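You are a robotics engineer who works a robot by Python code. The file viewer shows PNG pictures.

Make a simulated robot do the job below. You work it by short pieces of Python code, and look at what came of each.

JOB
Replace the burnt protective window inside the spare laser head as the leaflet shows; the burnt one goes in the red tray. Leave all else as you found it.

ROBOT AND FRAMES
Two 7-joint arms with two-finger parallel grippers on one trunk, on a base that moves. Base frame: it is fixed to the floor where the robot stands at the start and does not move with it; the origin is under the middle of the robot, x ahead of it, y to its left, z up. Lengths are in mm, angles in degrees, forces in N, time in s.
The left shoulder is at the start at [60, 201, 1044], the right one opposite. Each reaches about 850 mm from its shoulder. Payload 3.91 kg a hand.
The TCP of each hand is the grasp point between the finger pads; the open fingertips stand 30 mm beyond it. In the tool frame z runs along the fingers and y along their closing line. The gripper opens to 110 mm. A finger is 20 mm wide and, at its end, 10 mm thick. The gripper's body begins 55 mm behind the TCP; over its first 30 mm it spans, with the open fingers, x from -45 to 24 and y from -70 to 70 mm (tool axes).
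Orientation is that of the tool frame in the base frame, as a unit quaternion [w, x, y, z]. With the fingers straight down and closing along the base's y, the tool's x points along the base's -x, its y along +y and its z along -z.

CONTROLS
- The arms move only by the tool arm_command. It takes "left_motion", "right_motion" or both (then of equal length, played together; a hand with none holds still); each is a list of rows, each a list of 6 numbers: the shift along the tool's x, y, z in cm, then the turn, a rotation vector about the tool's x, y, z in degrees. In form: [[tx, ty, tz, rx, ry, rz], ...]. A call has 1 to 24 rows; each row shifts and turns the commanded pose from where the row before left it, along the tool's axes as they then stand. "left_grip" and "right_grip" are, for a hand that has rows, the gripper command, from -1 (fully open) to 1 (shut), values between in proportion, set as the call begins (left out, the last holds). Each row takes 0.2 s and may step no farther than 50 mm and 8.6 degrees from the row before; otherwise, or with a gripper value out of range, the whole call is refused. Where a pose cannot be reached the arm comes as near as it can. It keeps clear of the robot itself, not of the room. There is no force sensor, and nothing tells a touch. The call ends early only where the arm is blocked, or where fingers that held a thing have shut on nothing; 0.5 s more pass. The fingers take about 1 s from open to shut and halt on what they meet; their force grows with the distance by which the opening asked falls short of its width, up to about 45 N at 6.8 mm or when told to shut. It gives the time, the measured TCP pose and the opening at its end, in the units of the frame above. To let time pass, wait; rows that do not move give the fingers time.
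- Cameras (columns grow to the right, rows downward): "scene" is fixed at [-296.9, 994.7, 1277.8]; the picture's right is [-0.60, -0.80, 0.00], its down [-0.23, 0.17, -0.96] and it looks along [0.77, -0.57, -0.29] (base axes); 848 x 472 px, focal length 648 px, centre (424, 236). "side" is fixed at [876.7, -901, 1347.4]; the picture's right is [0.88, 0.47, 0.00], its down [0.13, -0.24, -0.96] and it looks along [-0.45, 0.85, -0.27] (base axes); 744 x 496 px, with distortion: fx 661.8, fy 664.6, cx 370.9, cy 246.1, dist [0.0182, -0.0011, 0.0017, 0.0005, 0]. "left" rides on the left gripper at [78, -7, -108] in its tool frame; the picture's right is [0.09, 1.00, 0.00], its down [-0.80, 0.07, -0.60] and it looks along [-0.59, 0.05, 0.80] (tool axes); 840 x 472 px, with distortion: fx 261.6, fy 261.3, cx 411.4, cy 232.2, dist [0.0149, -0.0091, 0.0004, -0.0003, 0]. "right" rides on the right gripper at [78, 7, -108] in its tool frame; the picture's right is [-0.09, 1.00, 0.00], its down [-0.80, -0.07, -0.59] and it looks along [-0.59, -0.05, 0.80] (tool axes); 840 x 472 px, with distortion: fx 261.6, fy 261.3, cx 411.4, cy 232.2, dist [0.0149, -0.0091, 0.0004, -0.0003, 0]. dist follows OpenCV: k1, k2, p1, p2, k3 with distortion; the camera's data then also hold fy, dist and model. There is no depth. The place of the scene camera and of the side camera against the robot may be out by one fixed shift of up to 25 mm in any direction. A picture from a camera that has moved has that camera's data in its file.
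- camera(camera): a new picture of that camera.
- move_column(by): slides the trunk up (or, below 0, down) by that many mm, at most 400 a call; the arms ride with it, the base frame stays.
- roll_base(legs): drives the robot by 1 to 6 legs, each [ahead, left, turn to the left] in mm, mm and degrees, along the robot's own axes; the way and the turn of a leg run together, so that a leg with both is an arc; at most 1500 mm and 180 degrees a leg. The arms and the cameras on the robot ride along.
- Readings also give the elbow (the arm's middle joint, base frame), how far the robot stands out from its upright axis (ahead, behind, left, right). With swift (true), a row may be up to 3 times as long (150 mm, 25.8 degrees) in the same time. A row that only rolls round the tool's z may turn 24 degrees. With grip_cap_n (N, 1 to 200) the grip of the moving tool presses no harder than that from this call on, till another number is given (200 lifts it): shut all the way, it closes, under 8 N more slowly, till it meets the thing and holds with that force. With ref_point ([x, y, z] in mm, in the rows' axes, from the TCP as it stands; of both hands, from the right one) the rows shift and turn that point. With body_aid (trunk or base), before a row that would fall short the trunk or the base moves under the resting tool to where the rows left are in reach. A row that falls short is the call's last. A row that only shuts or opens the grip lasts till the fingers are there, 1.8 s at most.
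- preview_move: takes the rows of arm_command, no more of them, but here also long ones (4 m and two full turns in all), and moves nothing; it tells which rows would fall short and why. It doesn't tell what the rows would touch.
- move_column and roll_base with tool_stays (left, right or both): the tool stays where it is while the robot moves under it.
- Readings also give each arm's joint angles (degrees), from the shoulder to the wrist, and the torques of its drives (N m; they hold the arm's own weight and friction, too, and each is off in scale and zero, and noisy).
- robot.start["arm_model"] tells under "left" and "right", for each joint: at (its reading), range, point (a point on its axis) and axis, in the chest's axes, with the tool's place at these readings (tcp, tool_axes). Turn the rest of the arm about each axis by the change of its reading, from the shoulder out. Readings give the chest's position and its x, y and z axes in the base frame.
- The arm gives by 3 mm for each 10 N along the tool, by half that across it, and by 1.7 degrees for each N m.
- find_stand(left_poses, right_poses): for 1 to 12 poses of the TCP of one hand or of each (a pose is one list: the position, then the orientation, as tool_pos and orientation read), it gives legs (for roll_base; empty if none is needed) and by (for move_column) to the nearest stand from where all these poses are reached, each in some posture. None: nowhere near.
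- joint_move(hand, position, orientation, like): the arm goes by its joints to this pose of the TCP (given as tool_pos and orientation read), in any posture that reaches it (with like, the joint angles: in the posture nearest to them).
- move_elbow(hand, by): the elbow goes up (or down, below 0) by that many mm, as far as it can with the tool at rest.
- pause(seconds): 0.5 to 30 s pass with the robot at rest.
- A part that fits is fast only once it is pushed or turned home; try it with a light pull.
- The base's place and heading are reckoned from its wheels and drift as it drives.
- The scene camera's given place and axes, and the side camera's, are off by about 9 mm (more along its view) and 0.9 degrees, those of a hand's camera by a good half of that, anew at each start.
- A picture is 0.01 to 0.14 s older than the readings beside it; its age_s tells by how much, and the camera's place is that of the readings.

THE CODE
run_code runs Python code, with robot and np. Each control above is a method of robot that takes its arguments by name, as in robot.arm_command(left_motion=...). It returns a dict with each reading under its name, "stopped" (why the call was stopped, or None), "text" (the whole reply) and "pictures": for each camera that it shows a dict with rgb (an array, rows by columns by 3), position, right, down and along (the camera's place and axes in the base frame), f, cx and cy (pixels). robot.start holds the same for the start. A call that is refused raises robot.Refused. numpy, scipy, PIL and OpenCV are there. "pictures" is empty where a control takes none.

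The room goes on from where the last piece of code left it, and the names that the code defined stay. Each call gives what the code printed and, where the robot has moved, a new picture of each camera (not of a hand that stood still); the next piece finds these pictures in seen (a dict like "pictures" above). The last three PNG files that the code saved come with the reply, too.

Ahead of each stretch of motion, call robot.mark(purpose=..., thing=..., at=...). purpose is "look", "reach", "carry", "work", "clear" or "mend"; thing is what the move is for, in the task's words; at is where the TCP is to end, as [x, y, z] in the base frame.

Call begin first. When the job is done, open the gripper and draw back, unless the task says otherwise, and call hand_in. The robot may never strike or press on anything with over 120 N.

Request:
begin()

```text
The code runs in /workdir/runs/start0.
t: 0.0
left_tool_pos: [301.7, 62.5, 1235.1]
left_orientation: [-0.001, 0.0, 1.0, 0.0]
left_opening: 110.2
left_joint angles: [-47.5, 7.9, 0.2, 84.0, -13.7, 102.8, 46.4]
left_joint torques: [-2.16, -4.55, 1.57, -5.65, 0.02, -0.03, 0.03]
left_elbow: [88.9, 286.0, 1367.3]
right_tool_pos: [371.3, -248.0, 1201.6]
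right_orientation: [0.0, 0.0, 1.0, 0.0]
right_opening: 109.8
right_joint angles: [5.2, 1.5, 20.5, 85.2, -20.1, 98.3, 13.4]
right_joint torques: [-2.37, -6.49, 2.19, -5.39, 0.02, -0.06, -0.01]
right_elbow: [70.0, -314.8, 1360.4]
trunk travel left (down, up): [-488.0, 102.0]
robot x, y, heading: [-2.6, -1.4, -0.3]
stands out: [416.0, 287.0, 362.0, 388.0]
chest position: [1.8, -0.3, 1044.2]
chest axes: [[1.0, 0.0, -0.001], [0.0, 1.0, 0.0003], [0.001, -0.0003, 1.0]]
at 0 s; pictures: scene, right, left, side
```

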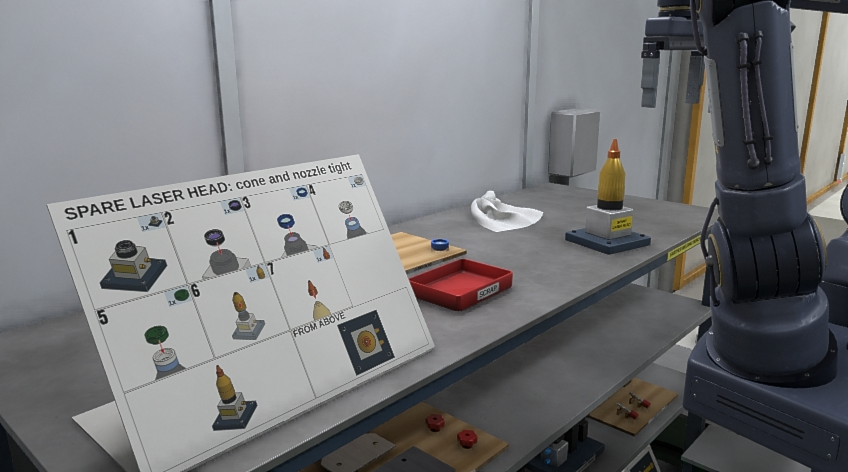

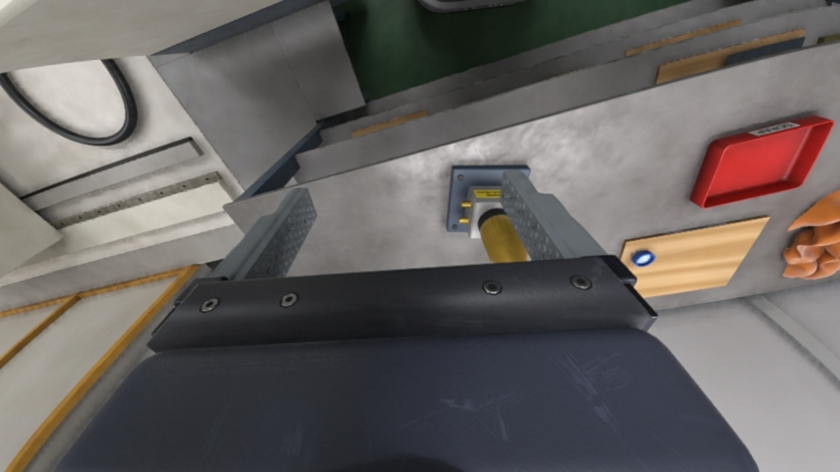

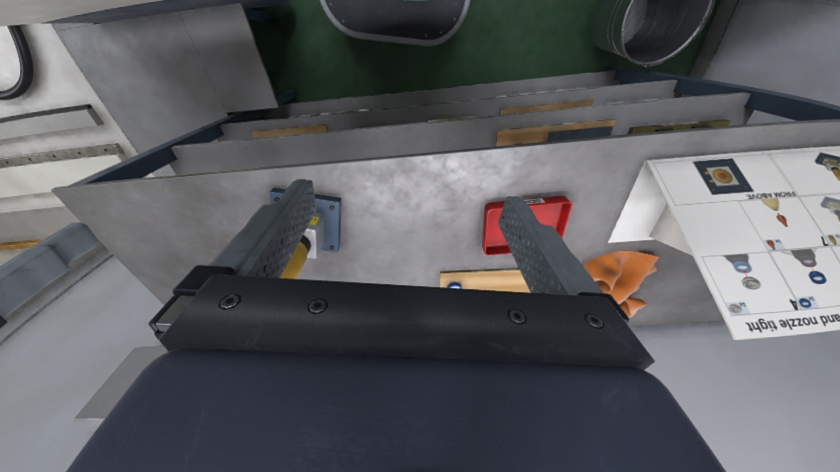

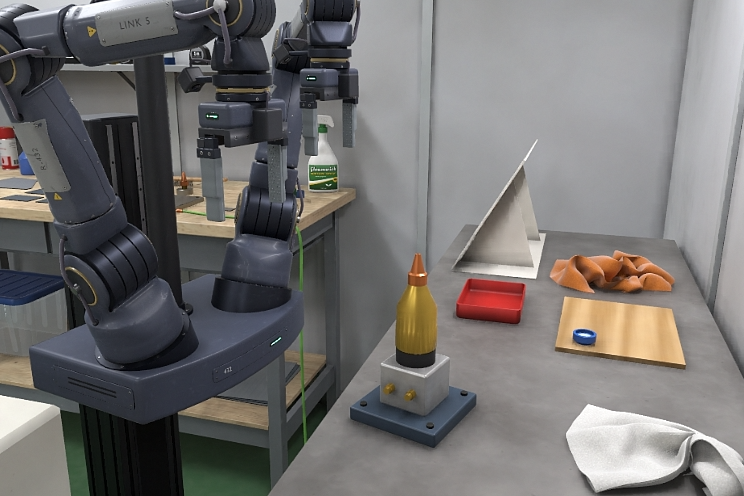

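```python
from PIL import Image
import cv2
print(robot.start.keys())
P=robot.start['pictures']
for k,v in P.items():
    print(k,{a:b for a,b in v.items() if a!='rgb'})
def crop(img,box,s,name):
    im=Image.fromarray(img).crop(box); im=im.resize((int(im.width*s),int(im.height*s)),Image.LANCZOS); im.save(name)
crop(P['scene']['rgb'],(40,150,440,472),4,'a.png')
crop(P['scene']['rgb'],(160,170,390,340),7,'b.png')
crop(P['side']['rgb'],(330,230,700,460),4,'c.png')
print(robot.start['arm_model'])
```

```text
dict_keys(['stopped', 'text', 't', 'left_tool_pos', 'left_orientation', 'left_opening', 'left_joint angles', 'left_joint torques', 'left_elbow', 'right_tool_pos', 'right_orientation', 'right_opening', 'right_joint angles', 'right_joint torques', 'right_elbow', 'trunk travel left (down, up)', 'robot x, y, heading', 'stands out', 'chest position', 'chest axes', 'pictures', 'arm_model'])
scene {'position': array([-296.9,  994.7, 1277.8]), 'right': array([-0.5962, -0.8029,  0.    ]), 'down': array([-0.2294,  0.1703, -0.9583]), 'along': array([ 0.7694, -0.5713, -0.2857]), 'f': 648.4, 'cx': 424.0, 'cy': 236.0, 'age_s': 0.12}
right {'position': array([ 291.6, -240.2, 1308.3]), 'right': array([8.990e-02, 9.959e-01, 6.000e-04]), 'down': array([ 0.8005, -0.0726,  0.595 ]), 'along': array([ 0.5926, -0.053 , -0.8038]), 'f': 261.6, 'cx': 411.4, 'cy': 232.2, 'fy': 261.3, 'dist': array([ 0.0149, -0.0091,  0.0004, -0.0003,  0.    ]), 'model': 'radial', 'age_s': 0.122}
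left {'position': array([ 223.9,   55.7, 1342. ]), 'right': array([-0.0871,  0.9962,  0.0015]), 'down': array([0.8027, 0.0693, 0.5924]), 'along': array([ 0.5901,  0.0528, -0.8057]), 'f': 261.6, 'cx': 411.4, 'cy': 232.2, 'fy': 261.3, 'dist': array([ 0.0149, -0.0091,  0.0004, -0.0003,  0.    ]), 'model': 'radial', 'age_s': 0.132}
side {'position': array([ 876.7, -901. , 1347.4]), 'right': array([0.8833, 0.4688, 0.    ]), 'down': array([ 0.1263, -0.238 , -0.963 ]), 'along': array([-0.4515,  0.8506, -0.2694]), 'f': 661.8, 'cx': 370.9, 'cy': 246.1, 'fy': 664.6, 'dist': array([ 0.0182, -0.0011,  0.0017,  0.0005,  0.    ]), 'model': 'radial', 'age_s': 0.12}
{'left': {'at': [-47.52, 7.85, 0.18, 84.05, -13.72, 102.85, 46.37], 'range': [[-129.0, 129.0], [-84.0, 118.0], [-147.0, 147.0], [2.0, 152.0], [-164.0, 164.0], [-115.0, 115.0], [-172.0, 172.0]], 'point': [[59.1, 146.5, -151.0], [58.9, 201.8, 0.2], [68.2, 226.6, 98.1], [89.7, 284.7, 326.4], [156.9, 214.2, 348.7], [299.5, 64.5, 396.1], [299.6, 64.5, 326.1]], 'axis': [[-0.001, 0.3432, 0.9393], [0.7378, 0.6343, -0.231], [-0.0912, -0.2454, -0.9651], [0.7398, 0.632, -0.2306], [-0.6724, 0.7057, -0.2233], [0.7239, 0.6899, 0.0005], [-0.0011, 0.0004, 1.0]], 'slides': [False, False, False, False, False, False, False], 'tcp': [299.8, 64.5, 191.1], 'tool_axes': [[-1.0, 0.0001, -0.0011], [0.0001, 1.0, -0.0004], [0.0011, -0.0004, -1.0]]}, 'right': {'at': [5.21, 1.47, 20.49, 85.24, -20.05, 98.27, 13.36], 'range': [[-129.0, 129.0], [-84.0, 118.0], [-147.0, 147.0], [2.0, 152.0], [-164.0, 164.0], [-115.0, 115.0], [-172.0, 172.0]], 'point': [[59.1, -145.9, -150.9], [58.9, -201.1, 0.3], [61.4, -236.0, 95.5], [67.2, -317.6, 317.5], [163.4, -295.0, 332.1], [367.7, -246.9, 363.2], [367.9, -247.0, 293.2]], 'axis': [[0.001, 0.3426, -0.9395], [0.0905,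 0.9356, 0.3413], [0.0246, -0.3447, 0.9384], [-0.2637, 0.9032, 0.3387], [0.963, 0.2263, 0.1463], [-0.2287, 0.9735, -0.0006], [0.0025, 0.0, -1.0]], 'slides': [False, False, False, False, False, False, False], 'tcp': [368.2, -247.0, 158.2], 'tool_axes': [[-1.0, 0.0024, -0.0025], [0.0024, 1.0, 0.0], [0.0025, 0.0, -1.0]]}}
at 0 s; pictures: a.png, b.png, c.png
```

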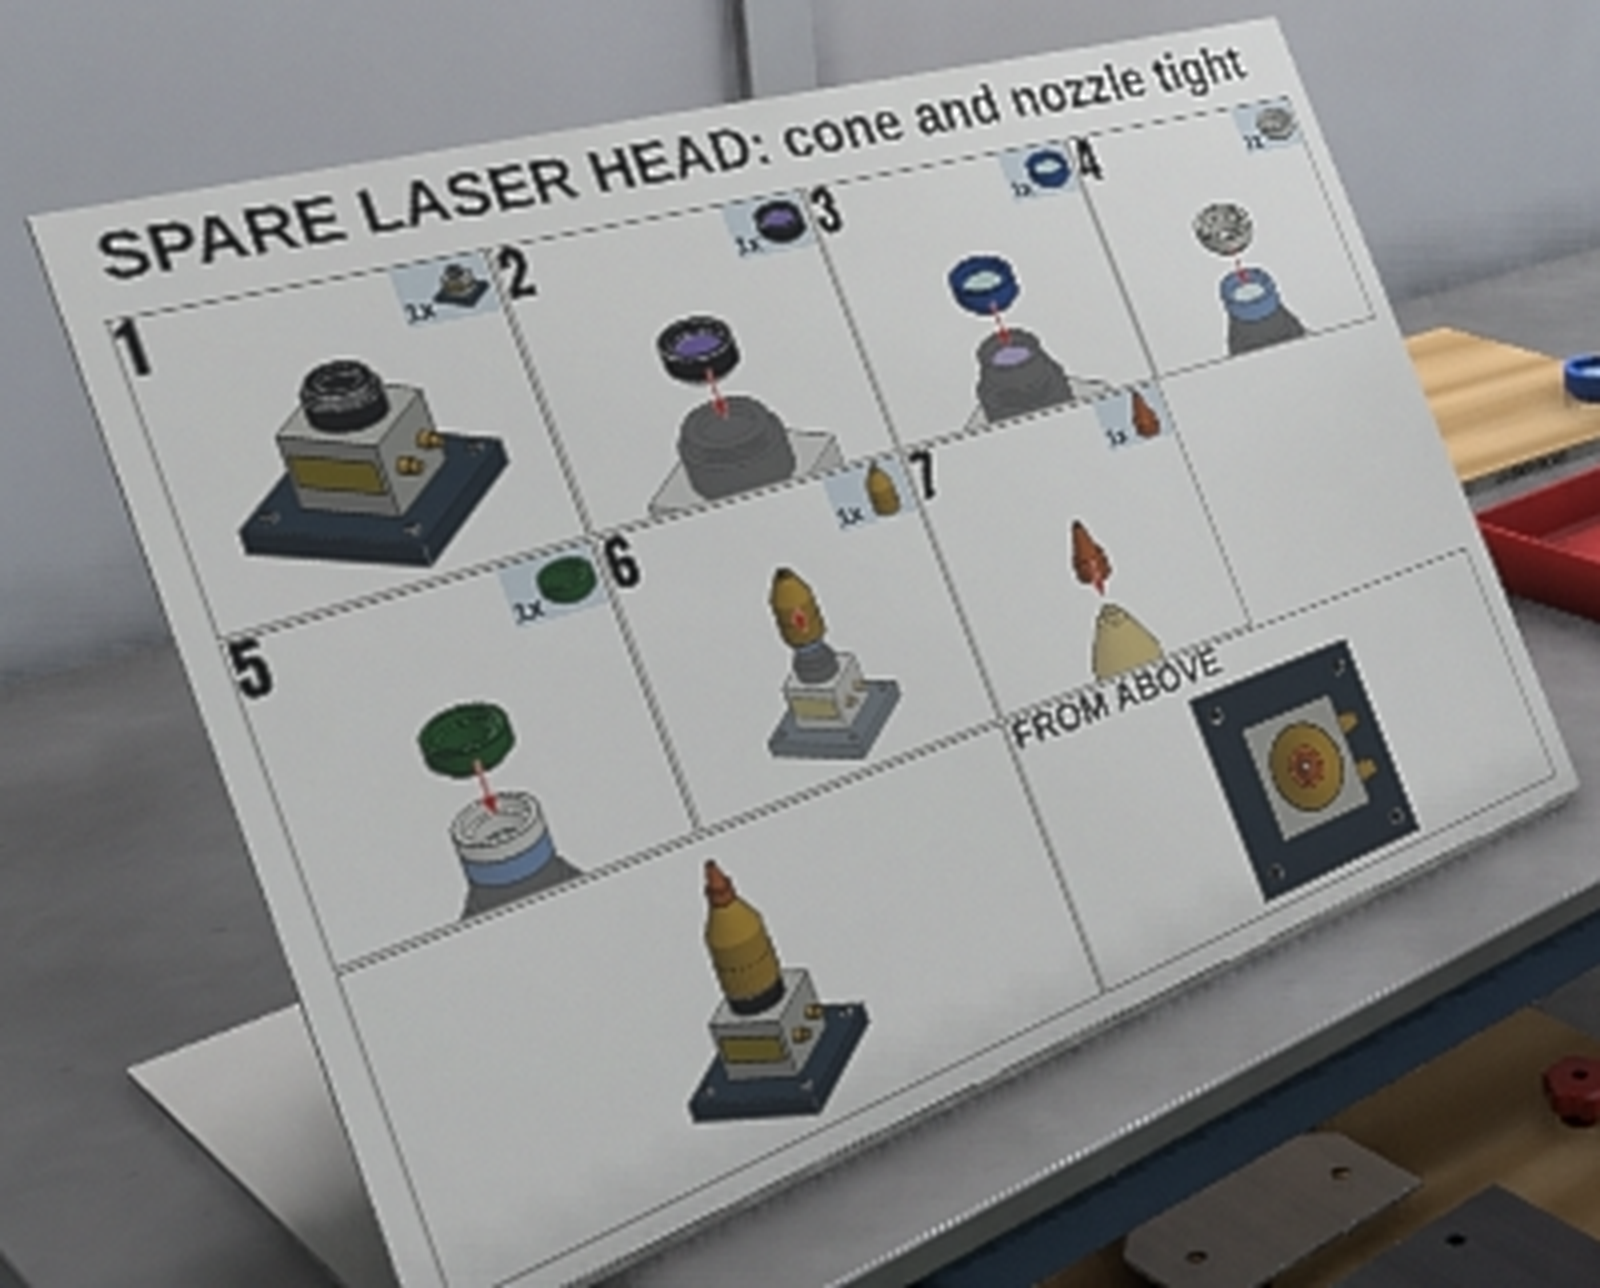

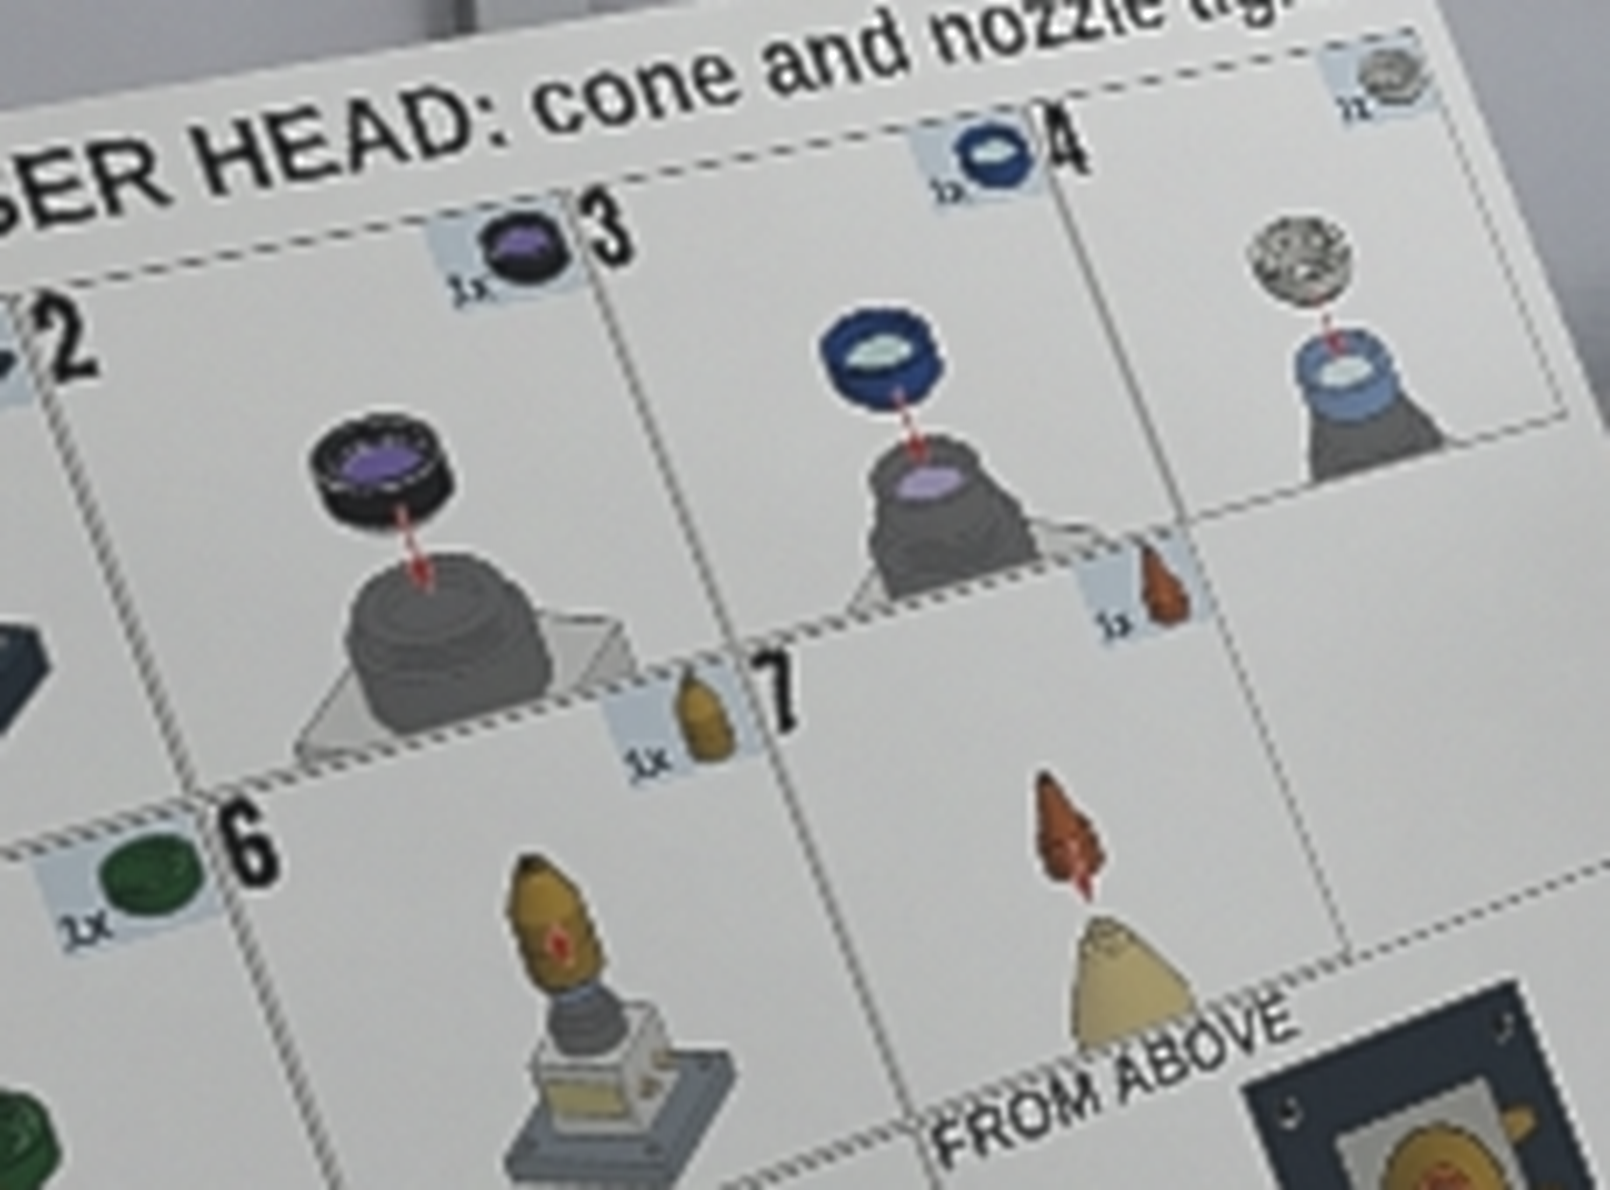

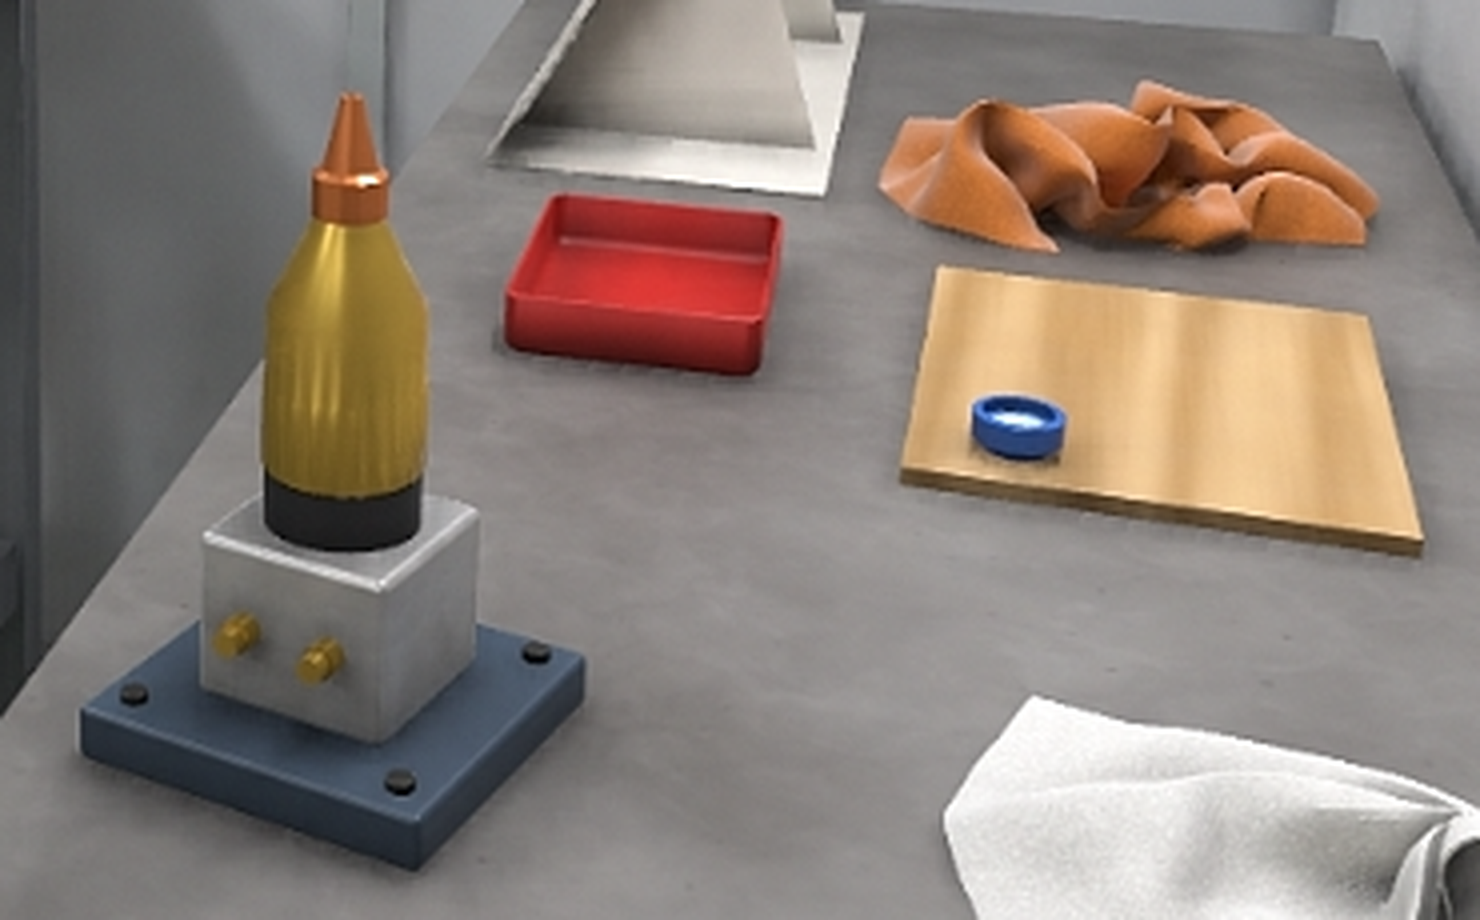

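```python
def avg(cam,n=8):
    ims=[]
    for i in range(n):
        r=robot.camera(camera=cam); p=r['pictures'][cam]; ims.append(p['rgb'].astype(float))
    p=dict(p); p['rgb']=np.clip(np.mean(ims,0),0,255).astype(np.uint8); p['sd']=float(np.std(ims,0).mean())
    return p
A={c:avg(c) for c in ['scene','side','left','right']}
print({c:A[c]['sd'] for c in A})
from PIL import ImageDraw
def crop(img,box,s,name,grid=0,pts=None):
    im=Image.fromarray(img).crop(box); im=im.resize((int(im.width*s),int(im.height*s)),Image.BICUBIC)
    d=ImageDraw.Draw(im)
    if grid:
        for x in range((box[0]//grid+1)*grid,box[2],grid):
            X=(x+.5-box[0])*s; d.line([(X,0),(X,10)],fill=(255,0,0)); d.text((X+2,10),str(x),fill=(255,0,0))
        for y in range((box[1]//grid+1)*grid,box[3],grid):
            Y=(y+.5-box[1])*s; d.line([(0,Y),(10,Y)],fill=(255,0,0)); d.text((12,Y-5),str(y),fill=(255,0,0))
    if pts is not None:
        for u,v in pts:
            X=(u+.5-box[0])*s;Y=(v+.5-box[1])*s; d.ellipse([X-1.5,Y-1.5,X+1.5,Y+1.5],fill=(0,255,0))
    im.save(name)
crop(A['scene']['rgb'],(550,125,670,265),8,'a.png',10)
crop(A['side']['rgb'],(340,240,490,460),6,'b.png',10)
crop(A['right']['rgb'],(430,150,680,310),6,'c.png',10)
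```

```text
{'scene': 0.7181012331532527, 'side': 0.7247965393518216, 'left': 6.13618888435507, 'right': 4.50632196195994}
at 0 s; pictures: a.png, b.png, c.png
```

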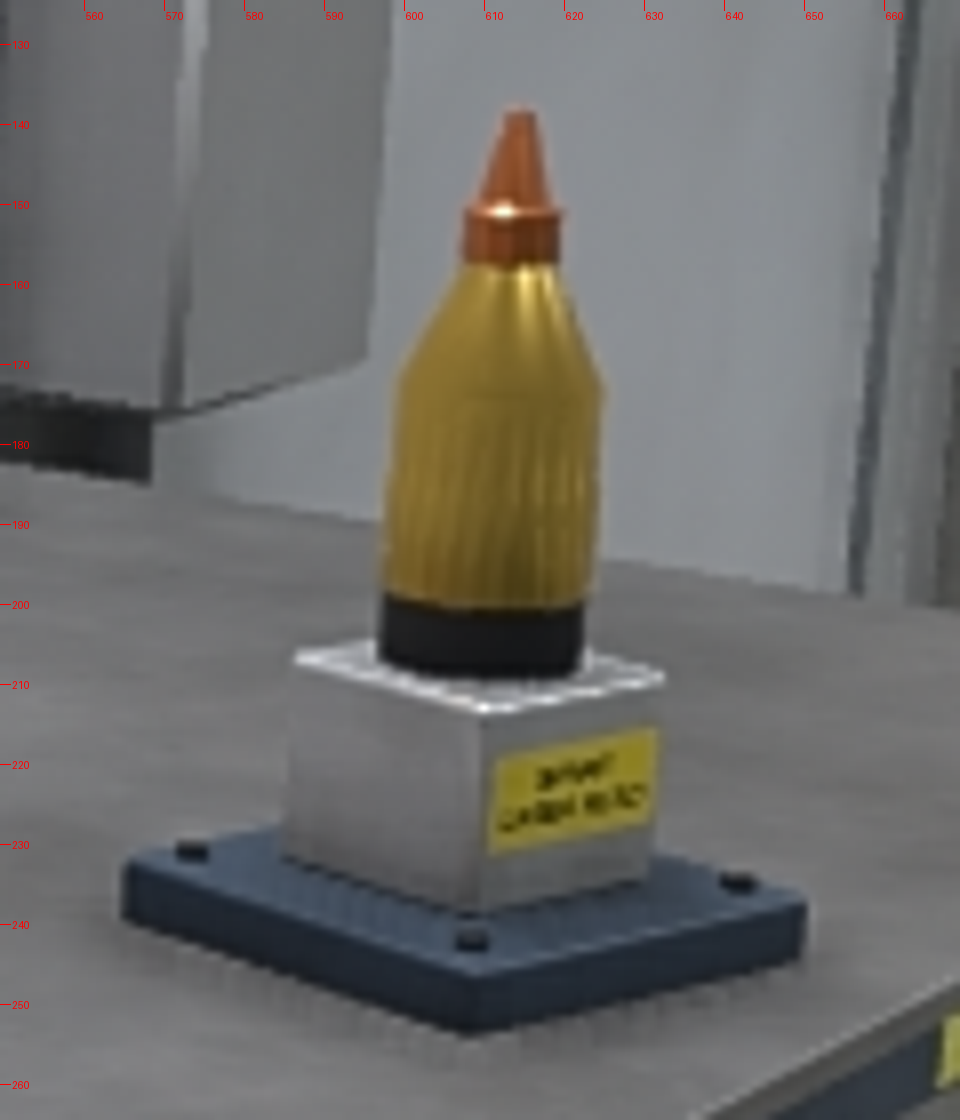

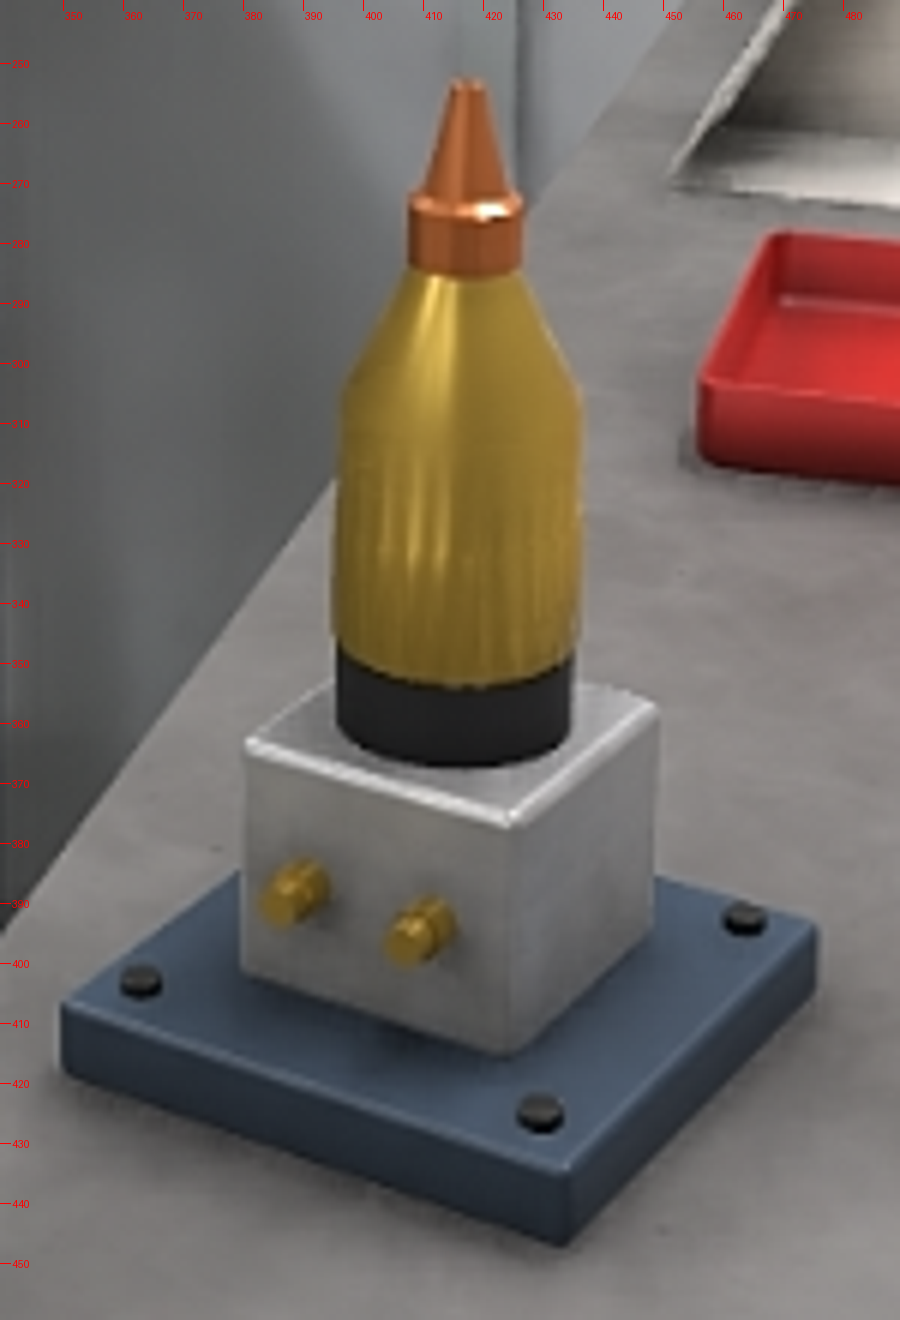

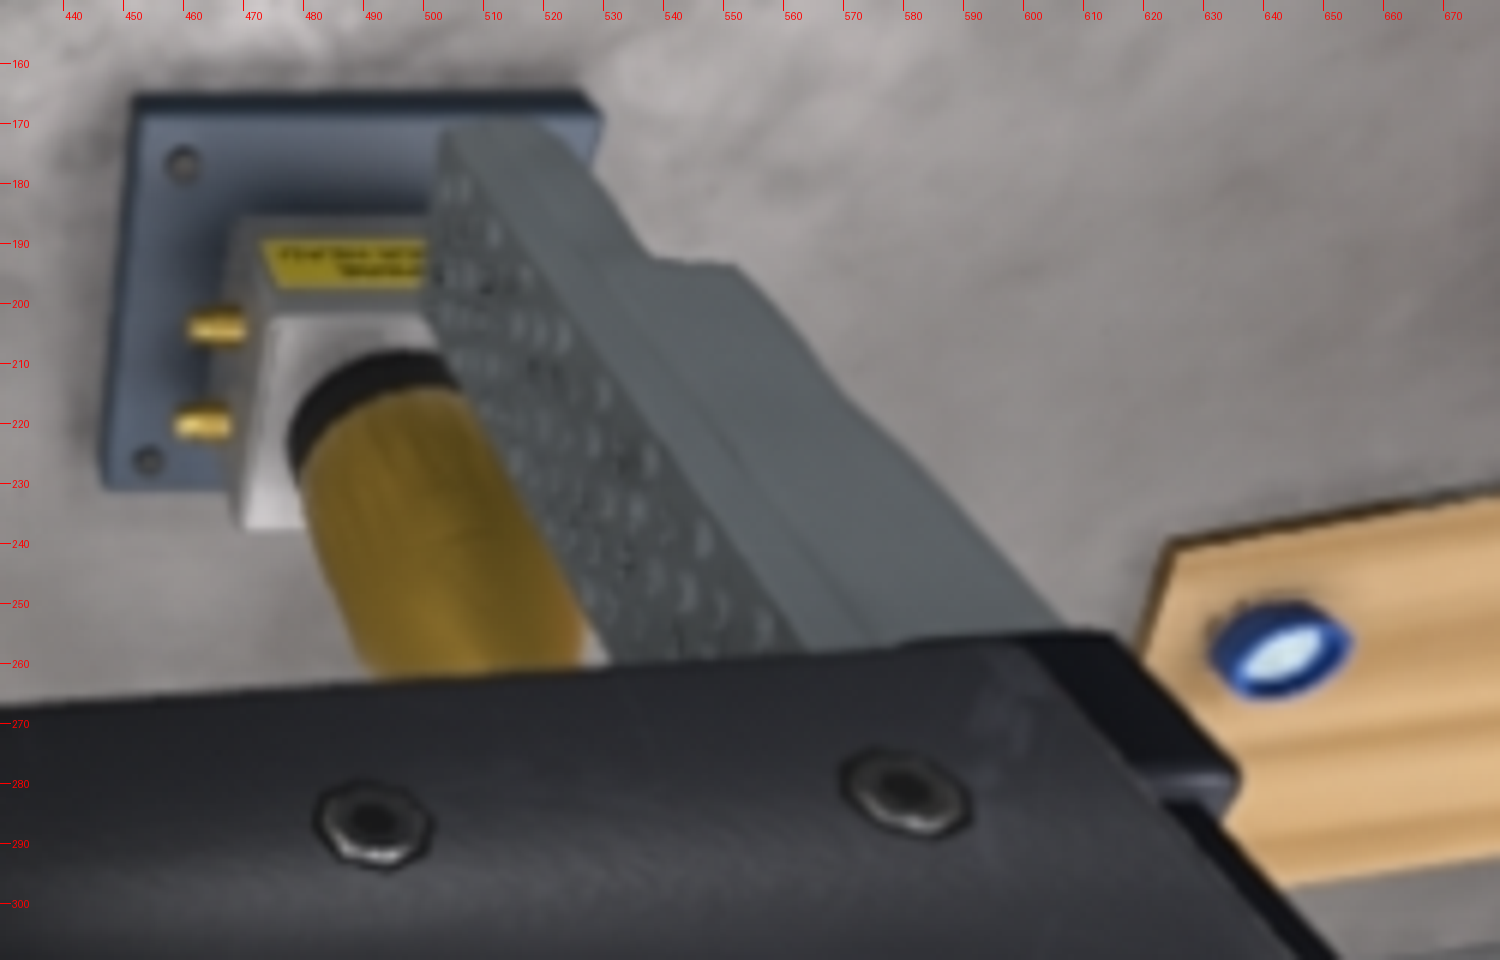

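```python
crop(A['left']['rgb'],(250,165,590,305),5,'a.png',10)
crop(A['side']['rgb'],(440,265,700,380),6,'b.png',10)
crop(A['scene']['rgb'],(380,220,530,320),10,'c.png',10)
```

```text
at 0 s; pictures: a.png, b.png, c.png
```

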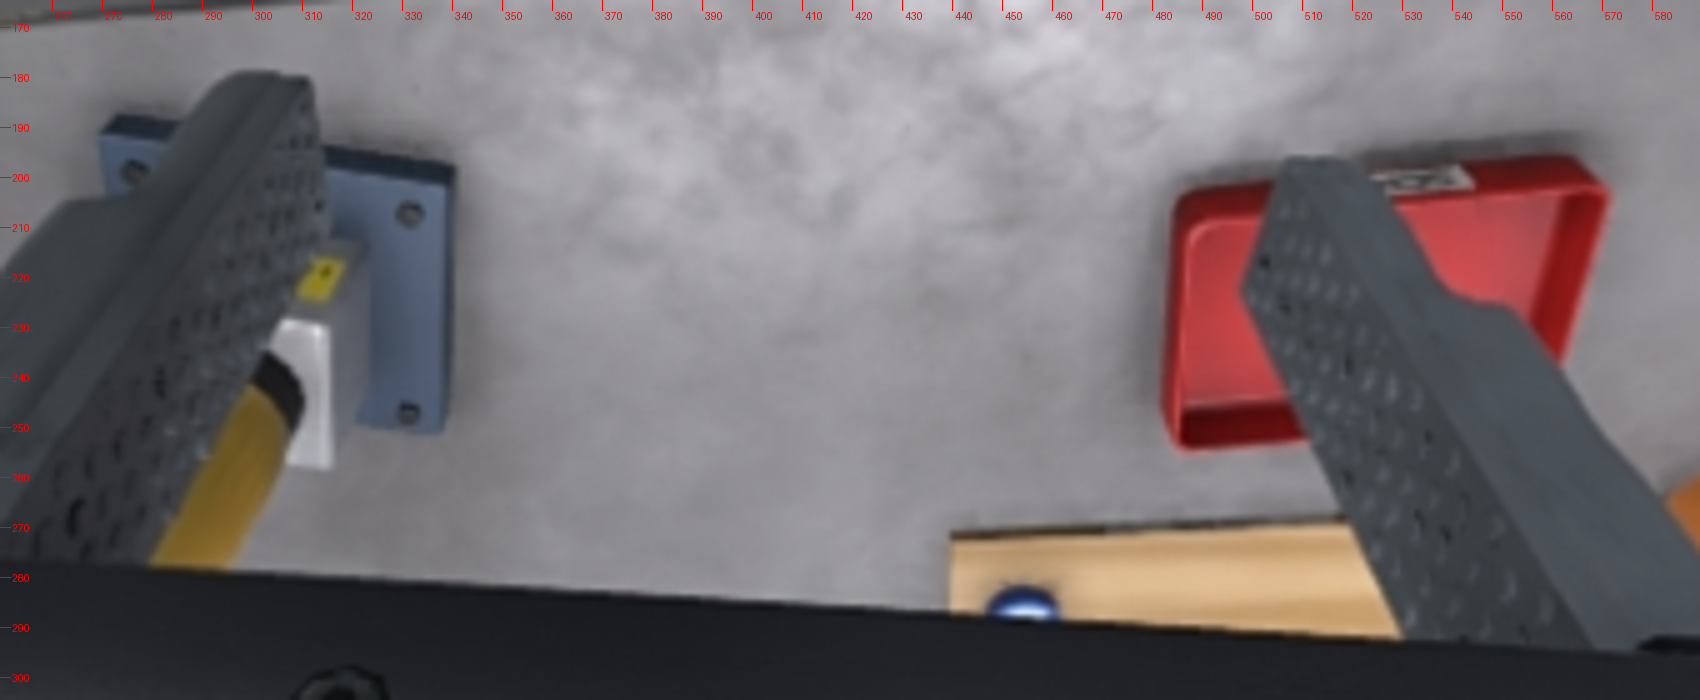

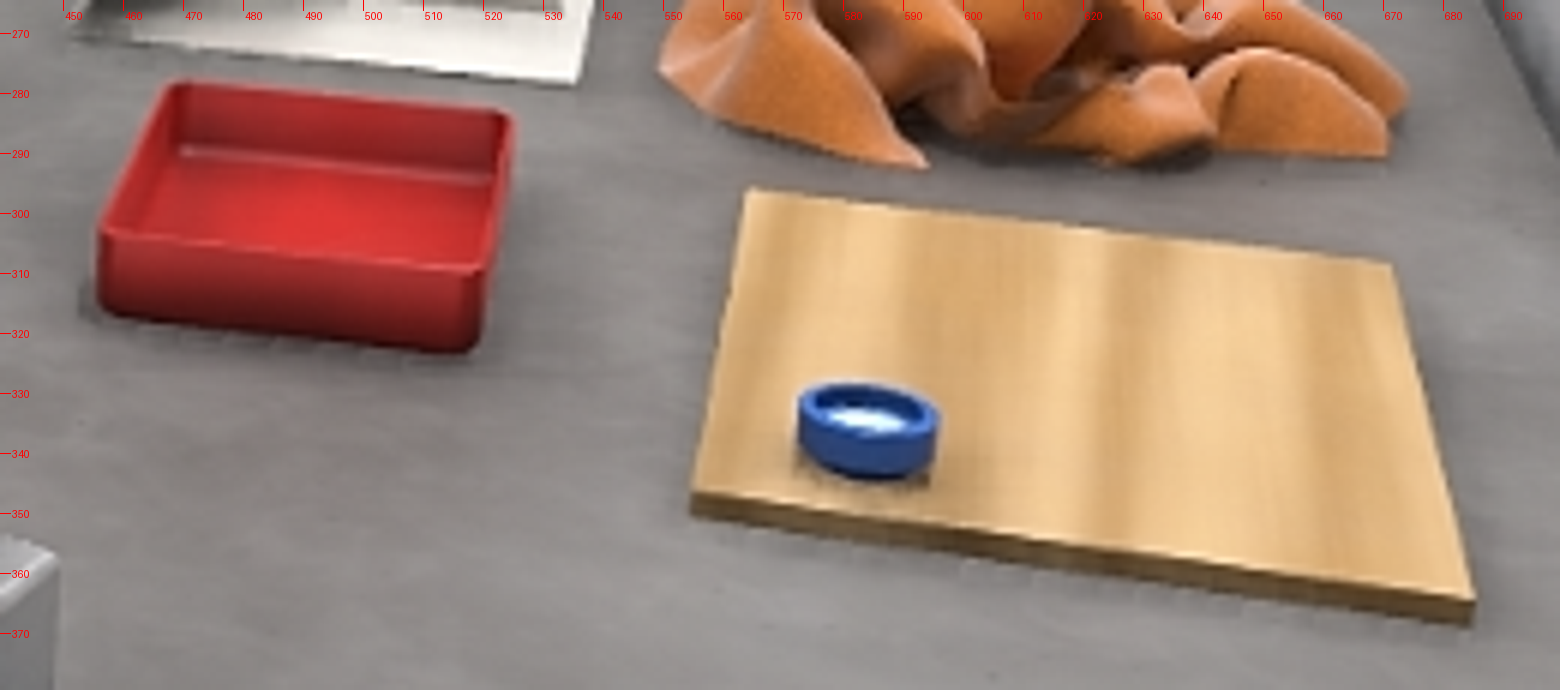

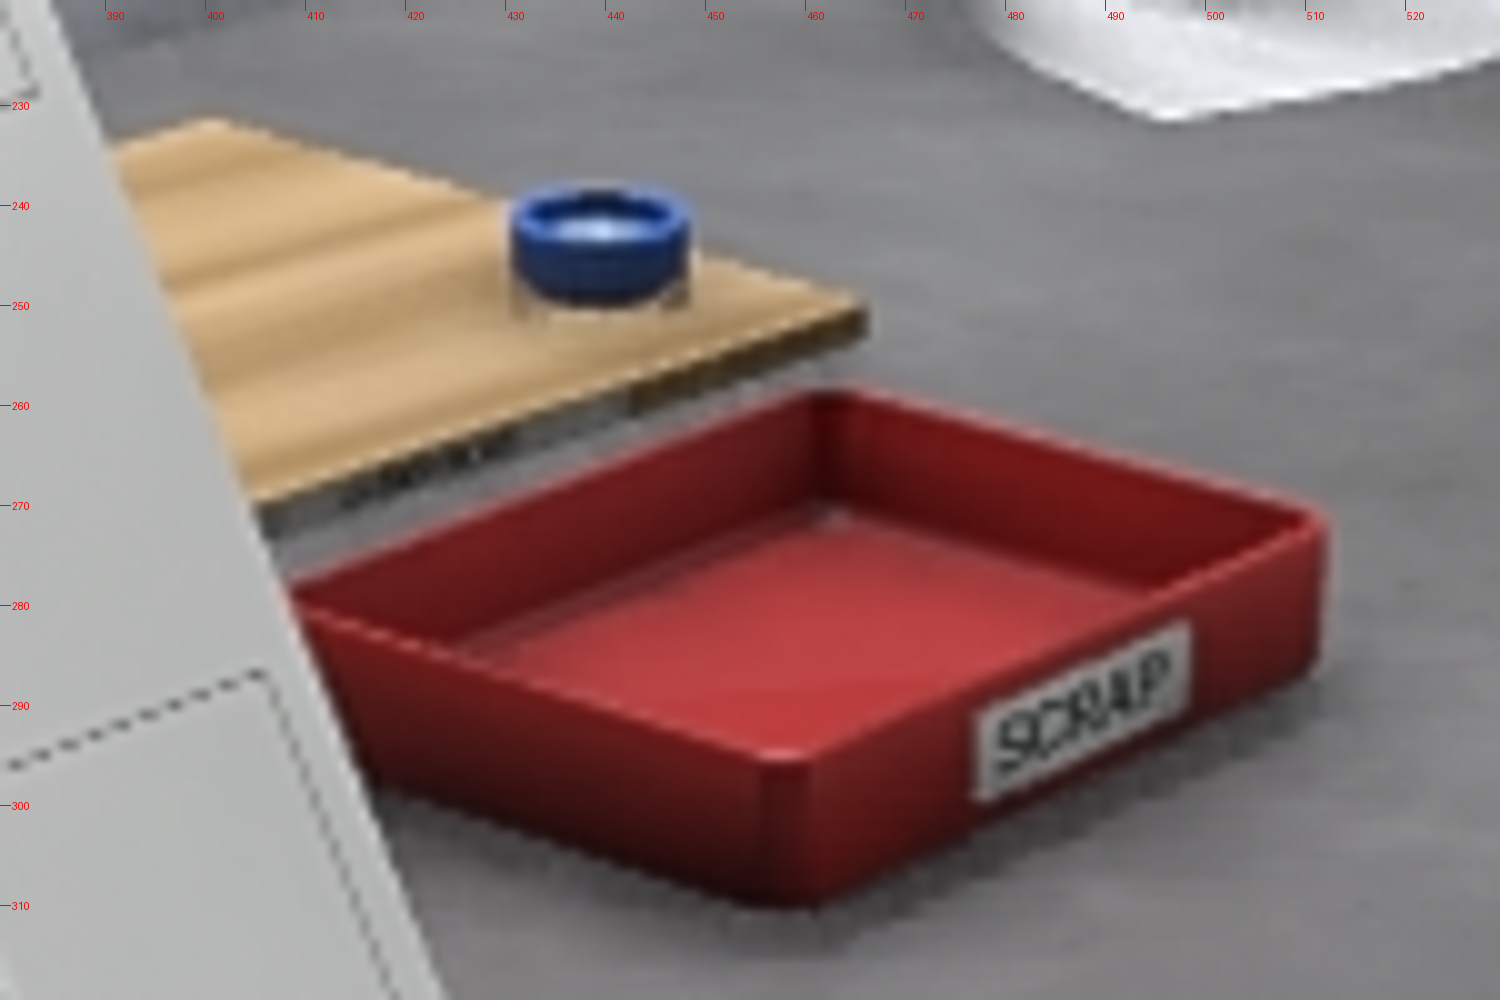

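```python
crop(A['side']['rgb'],(170,50,380,240),7,'a.png',10)
crop(A['scene']['rgb'],(620,0,730,125),9,'b.png',10)
crop(A['right']['rgb'],(680,100,840,220),8,'c.png',10)
```

```text
at 0 s; pictures: a.png, b.png, c.png
```

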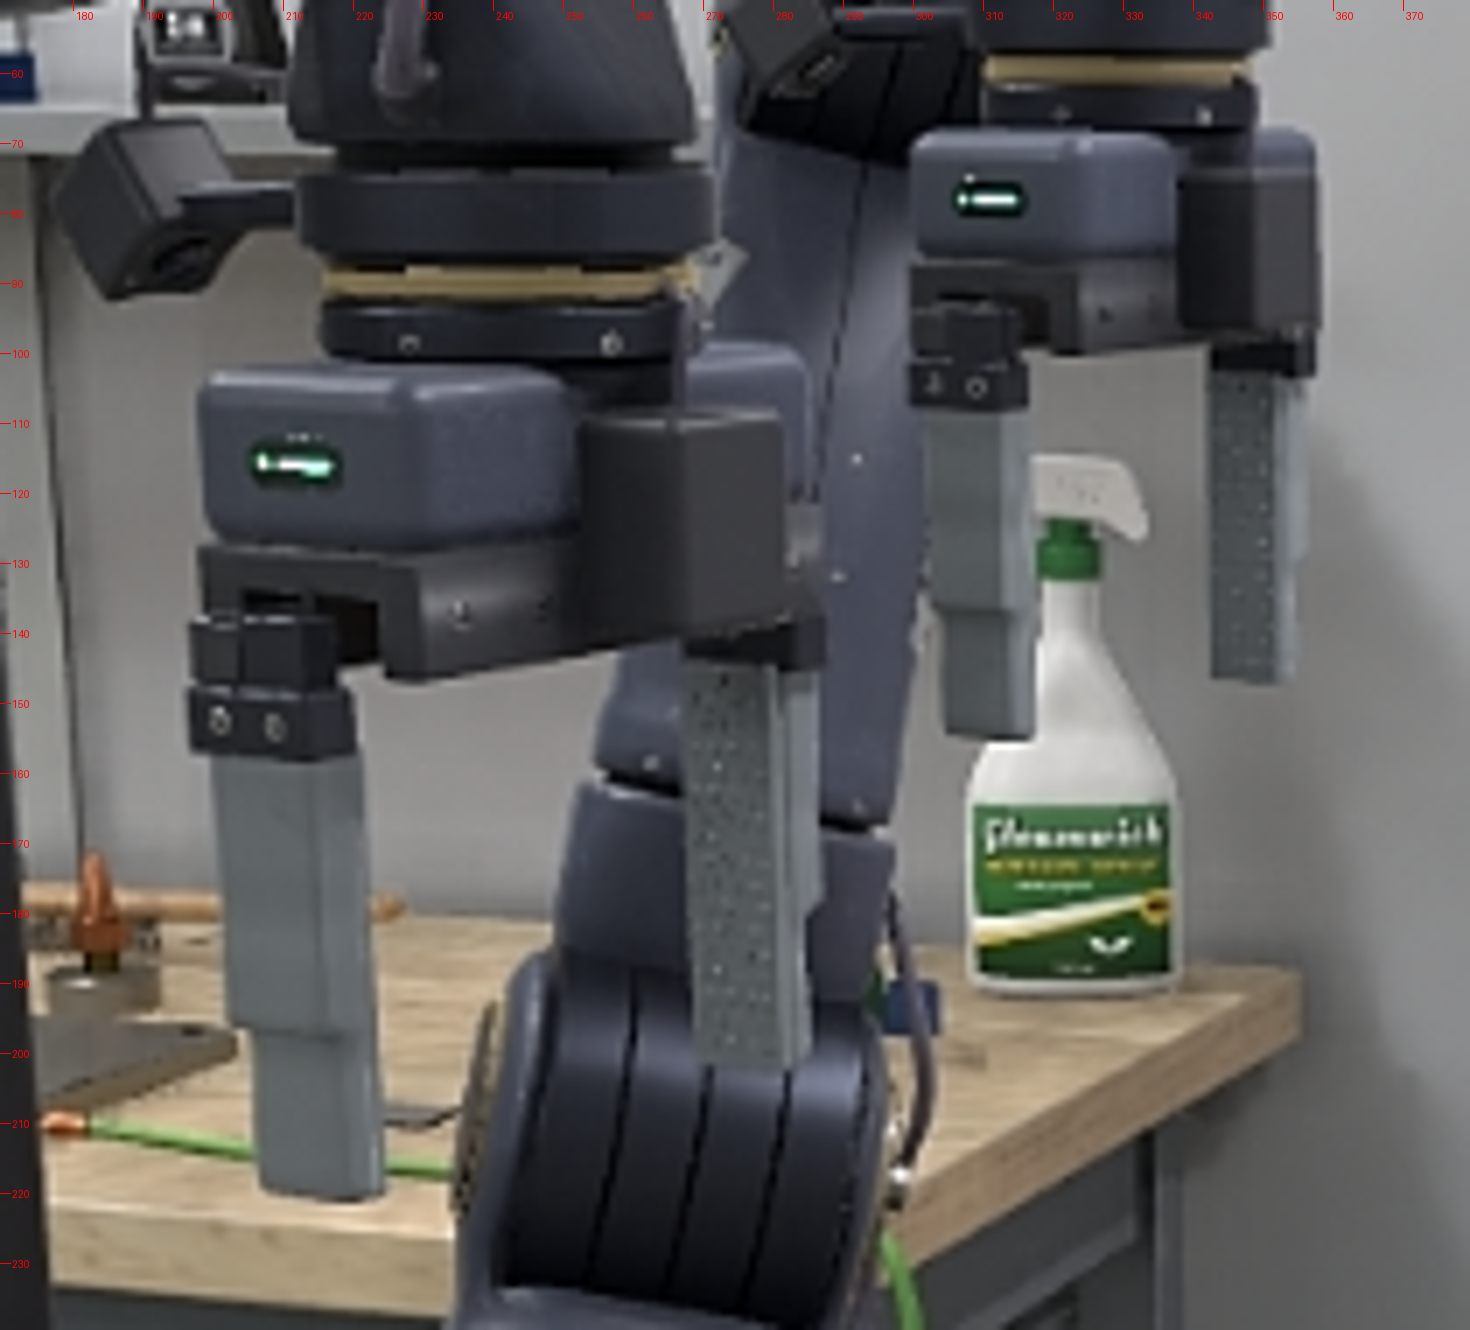

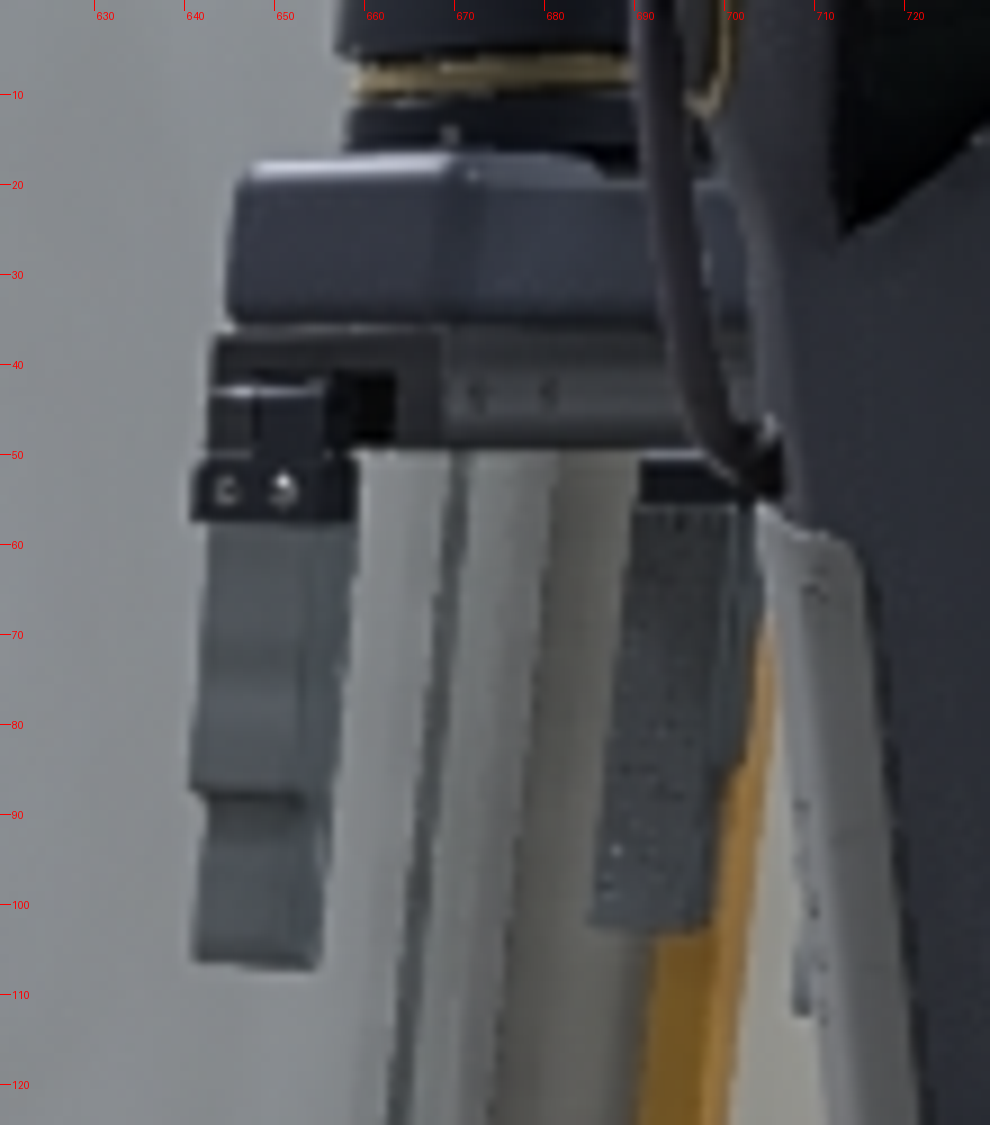

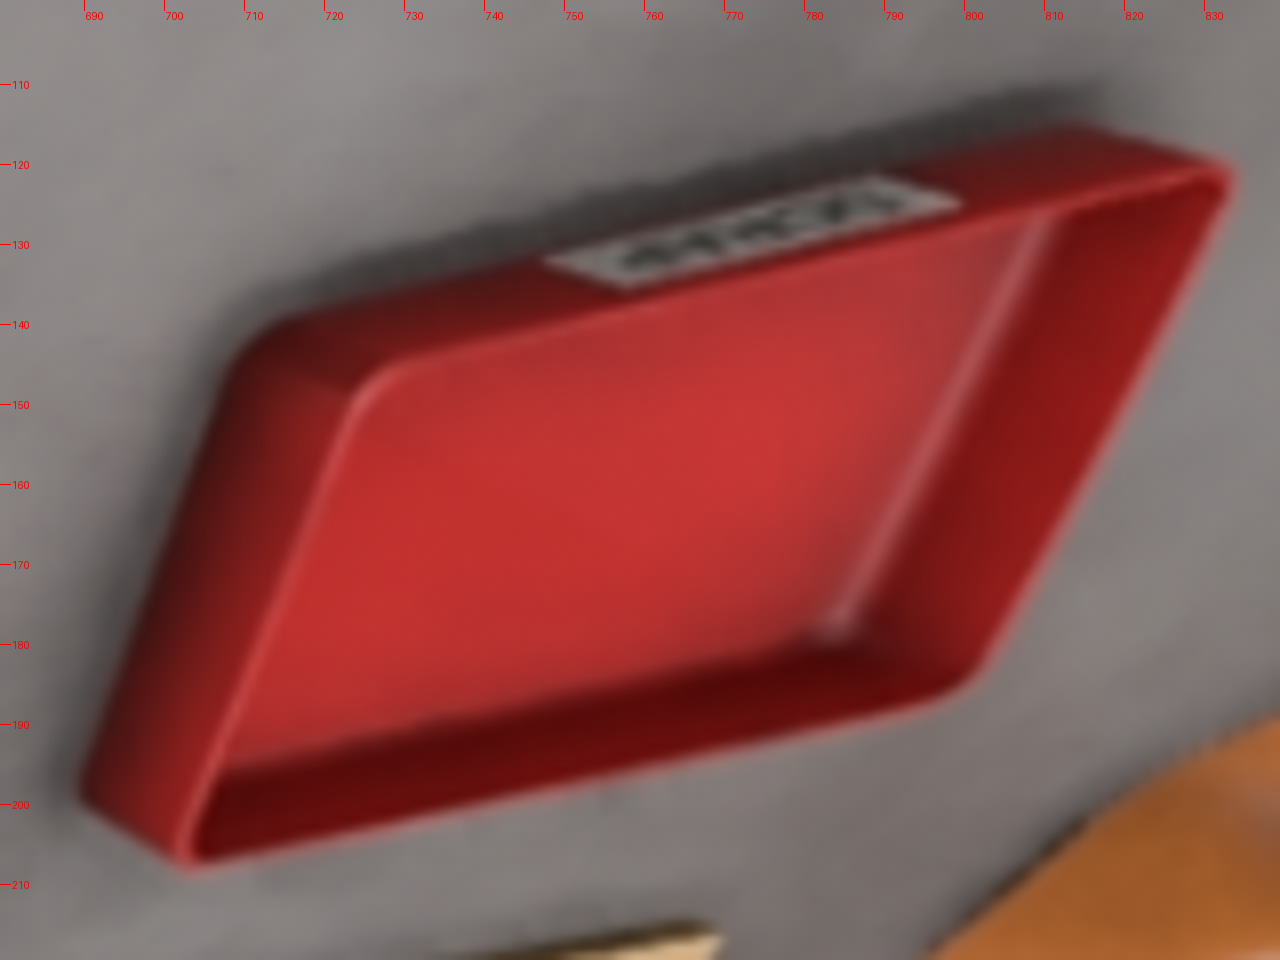

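```python
crop(A['right']['rgb'],(250,160,550,280),5,'a.png',10)
crop(A['left']['rgb'],(250,160,550,280),5,'b.png',10)
r=robot.camera(camera='right'); print(r['text']); print(r.keys())
```

```text
taken
dict_keys(['stopped', 'text', 'taken', 'pictures'])
at 0 s; pictures: a.png, b.png
```

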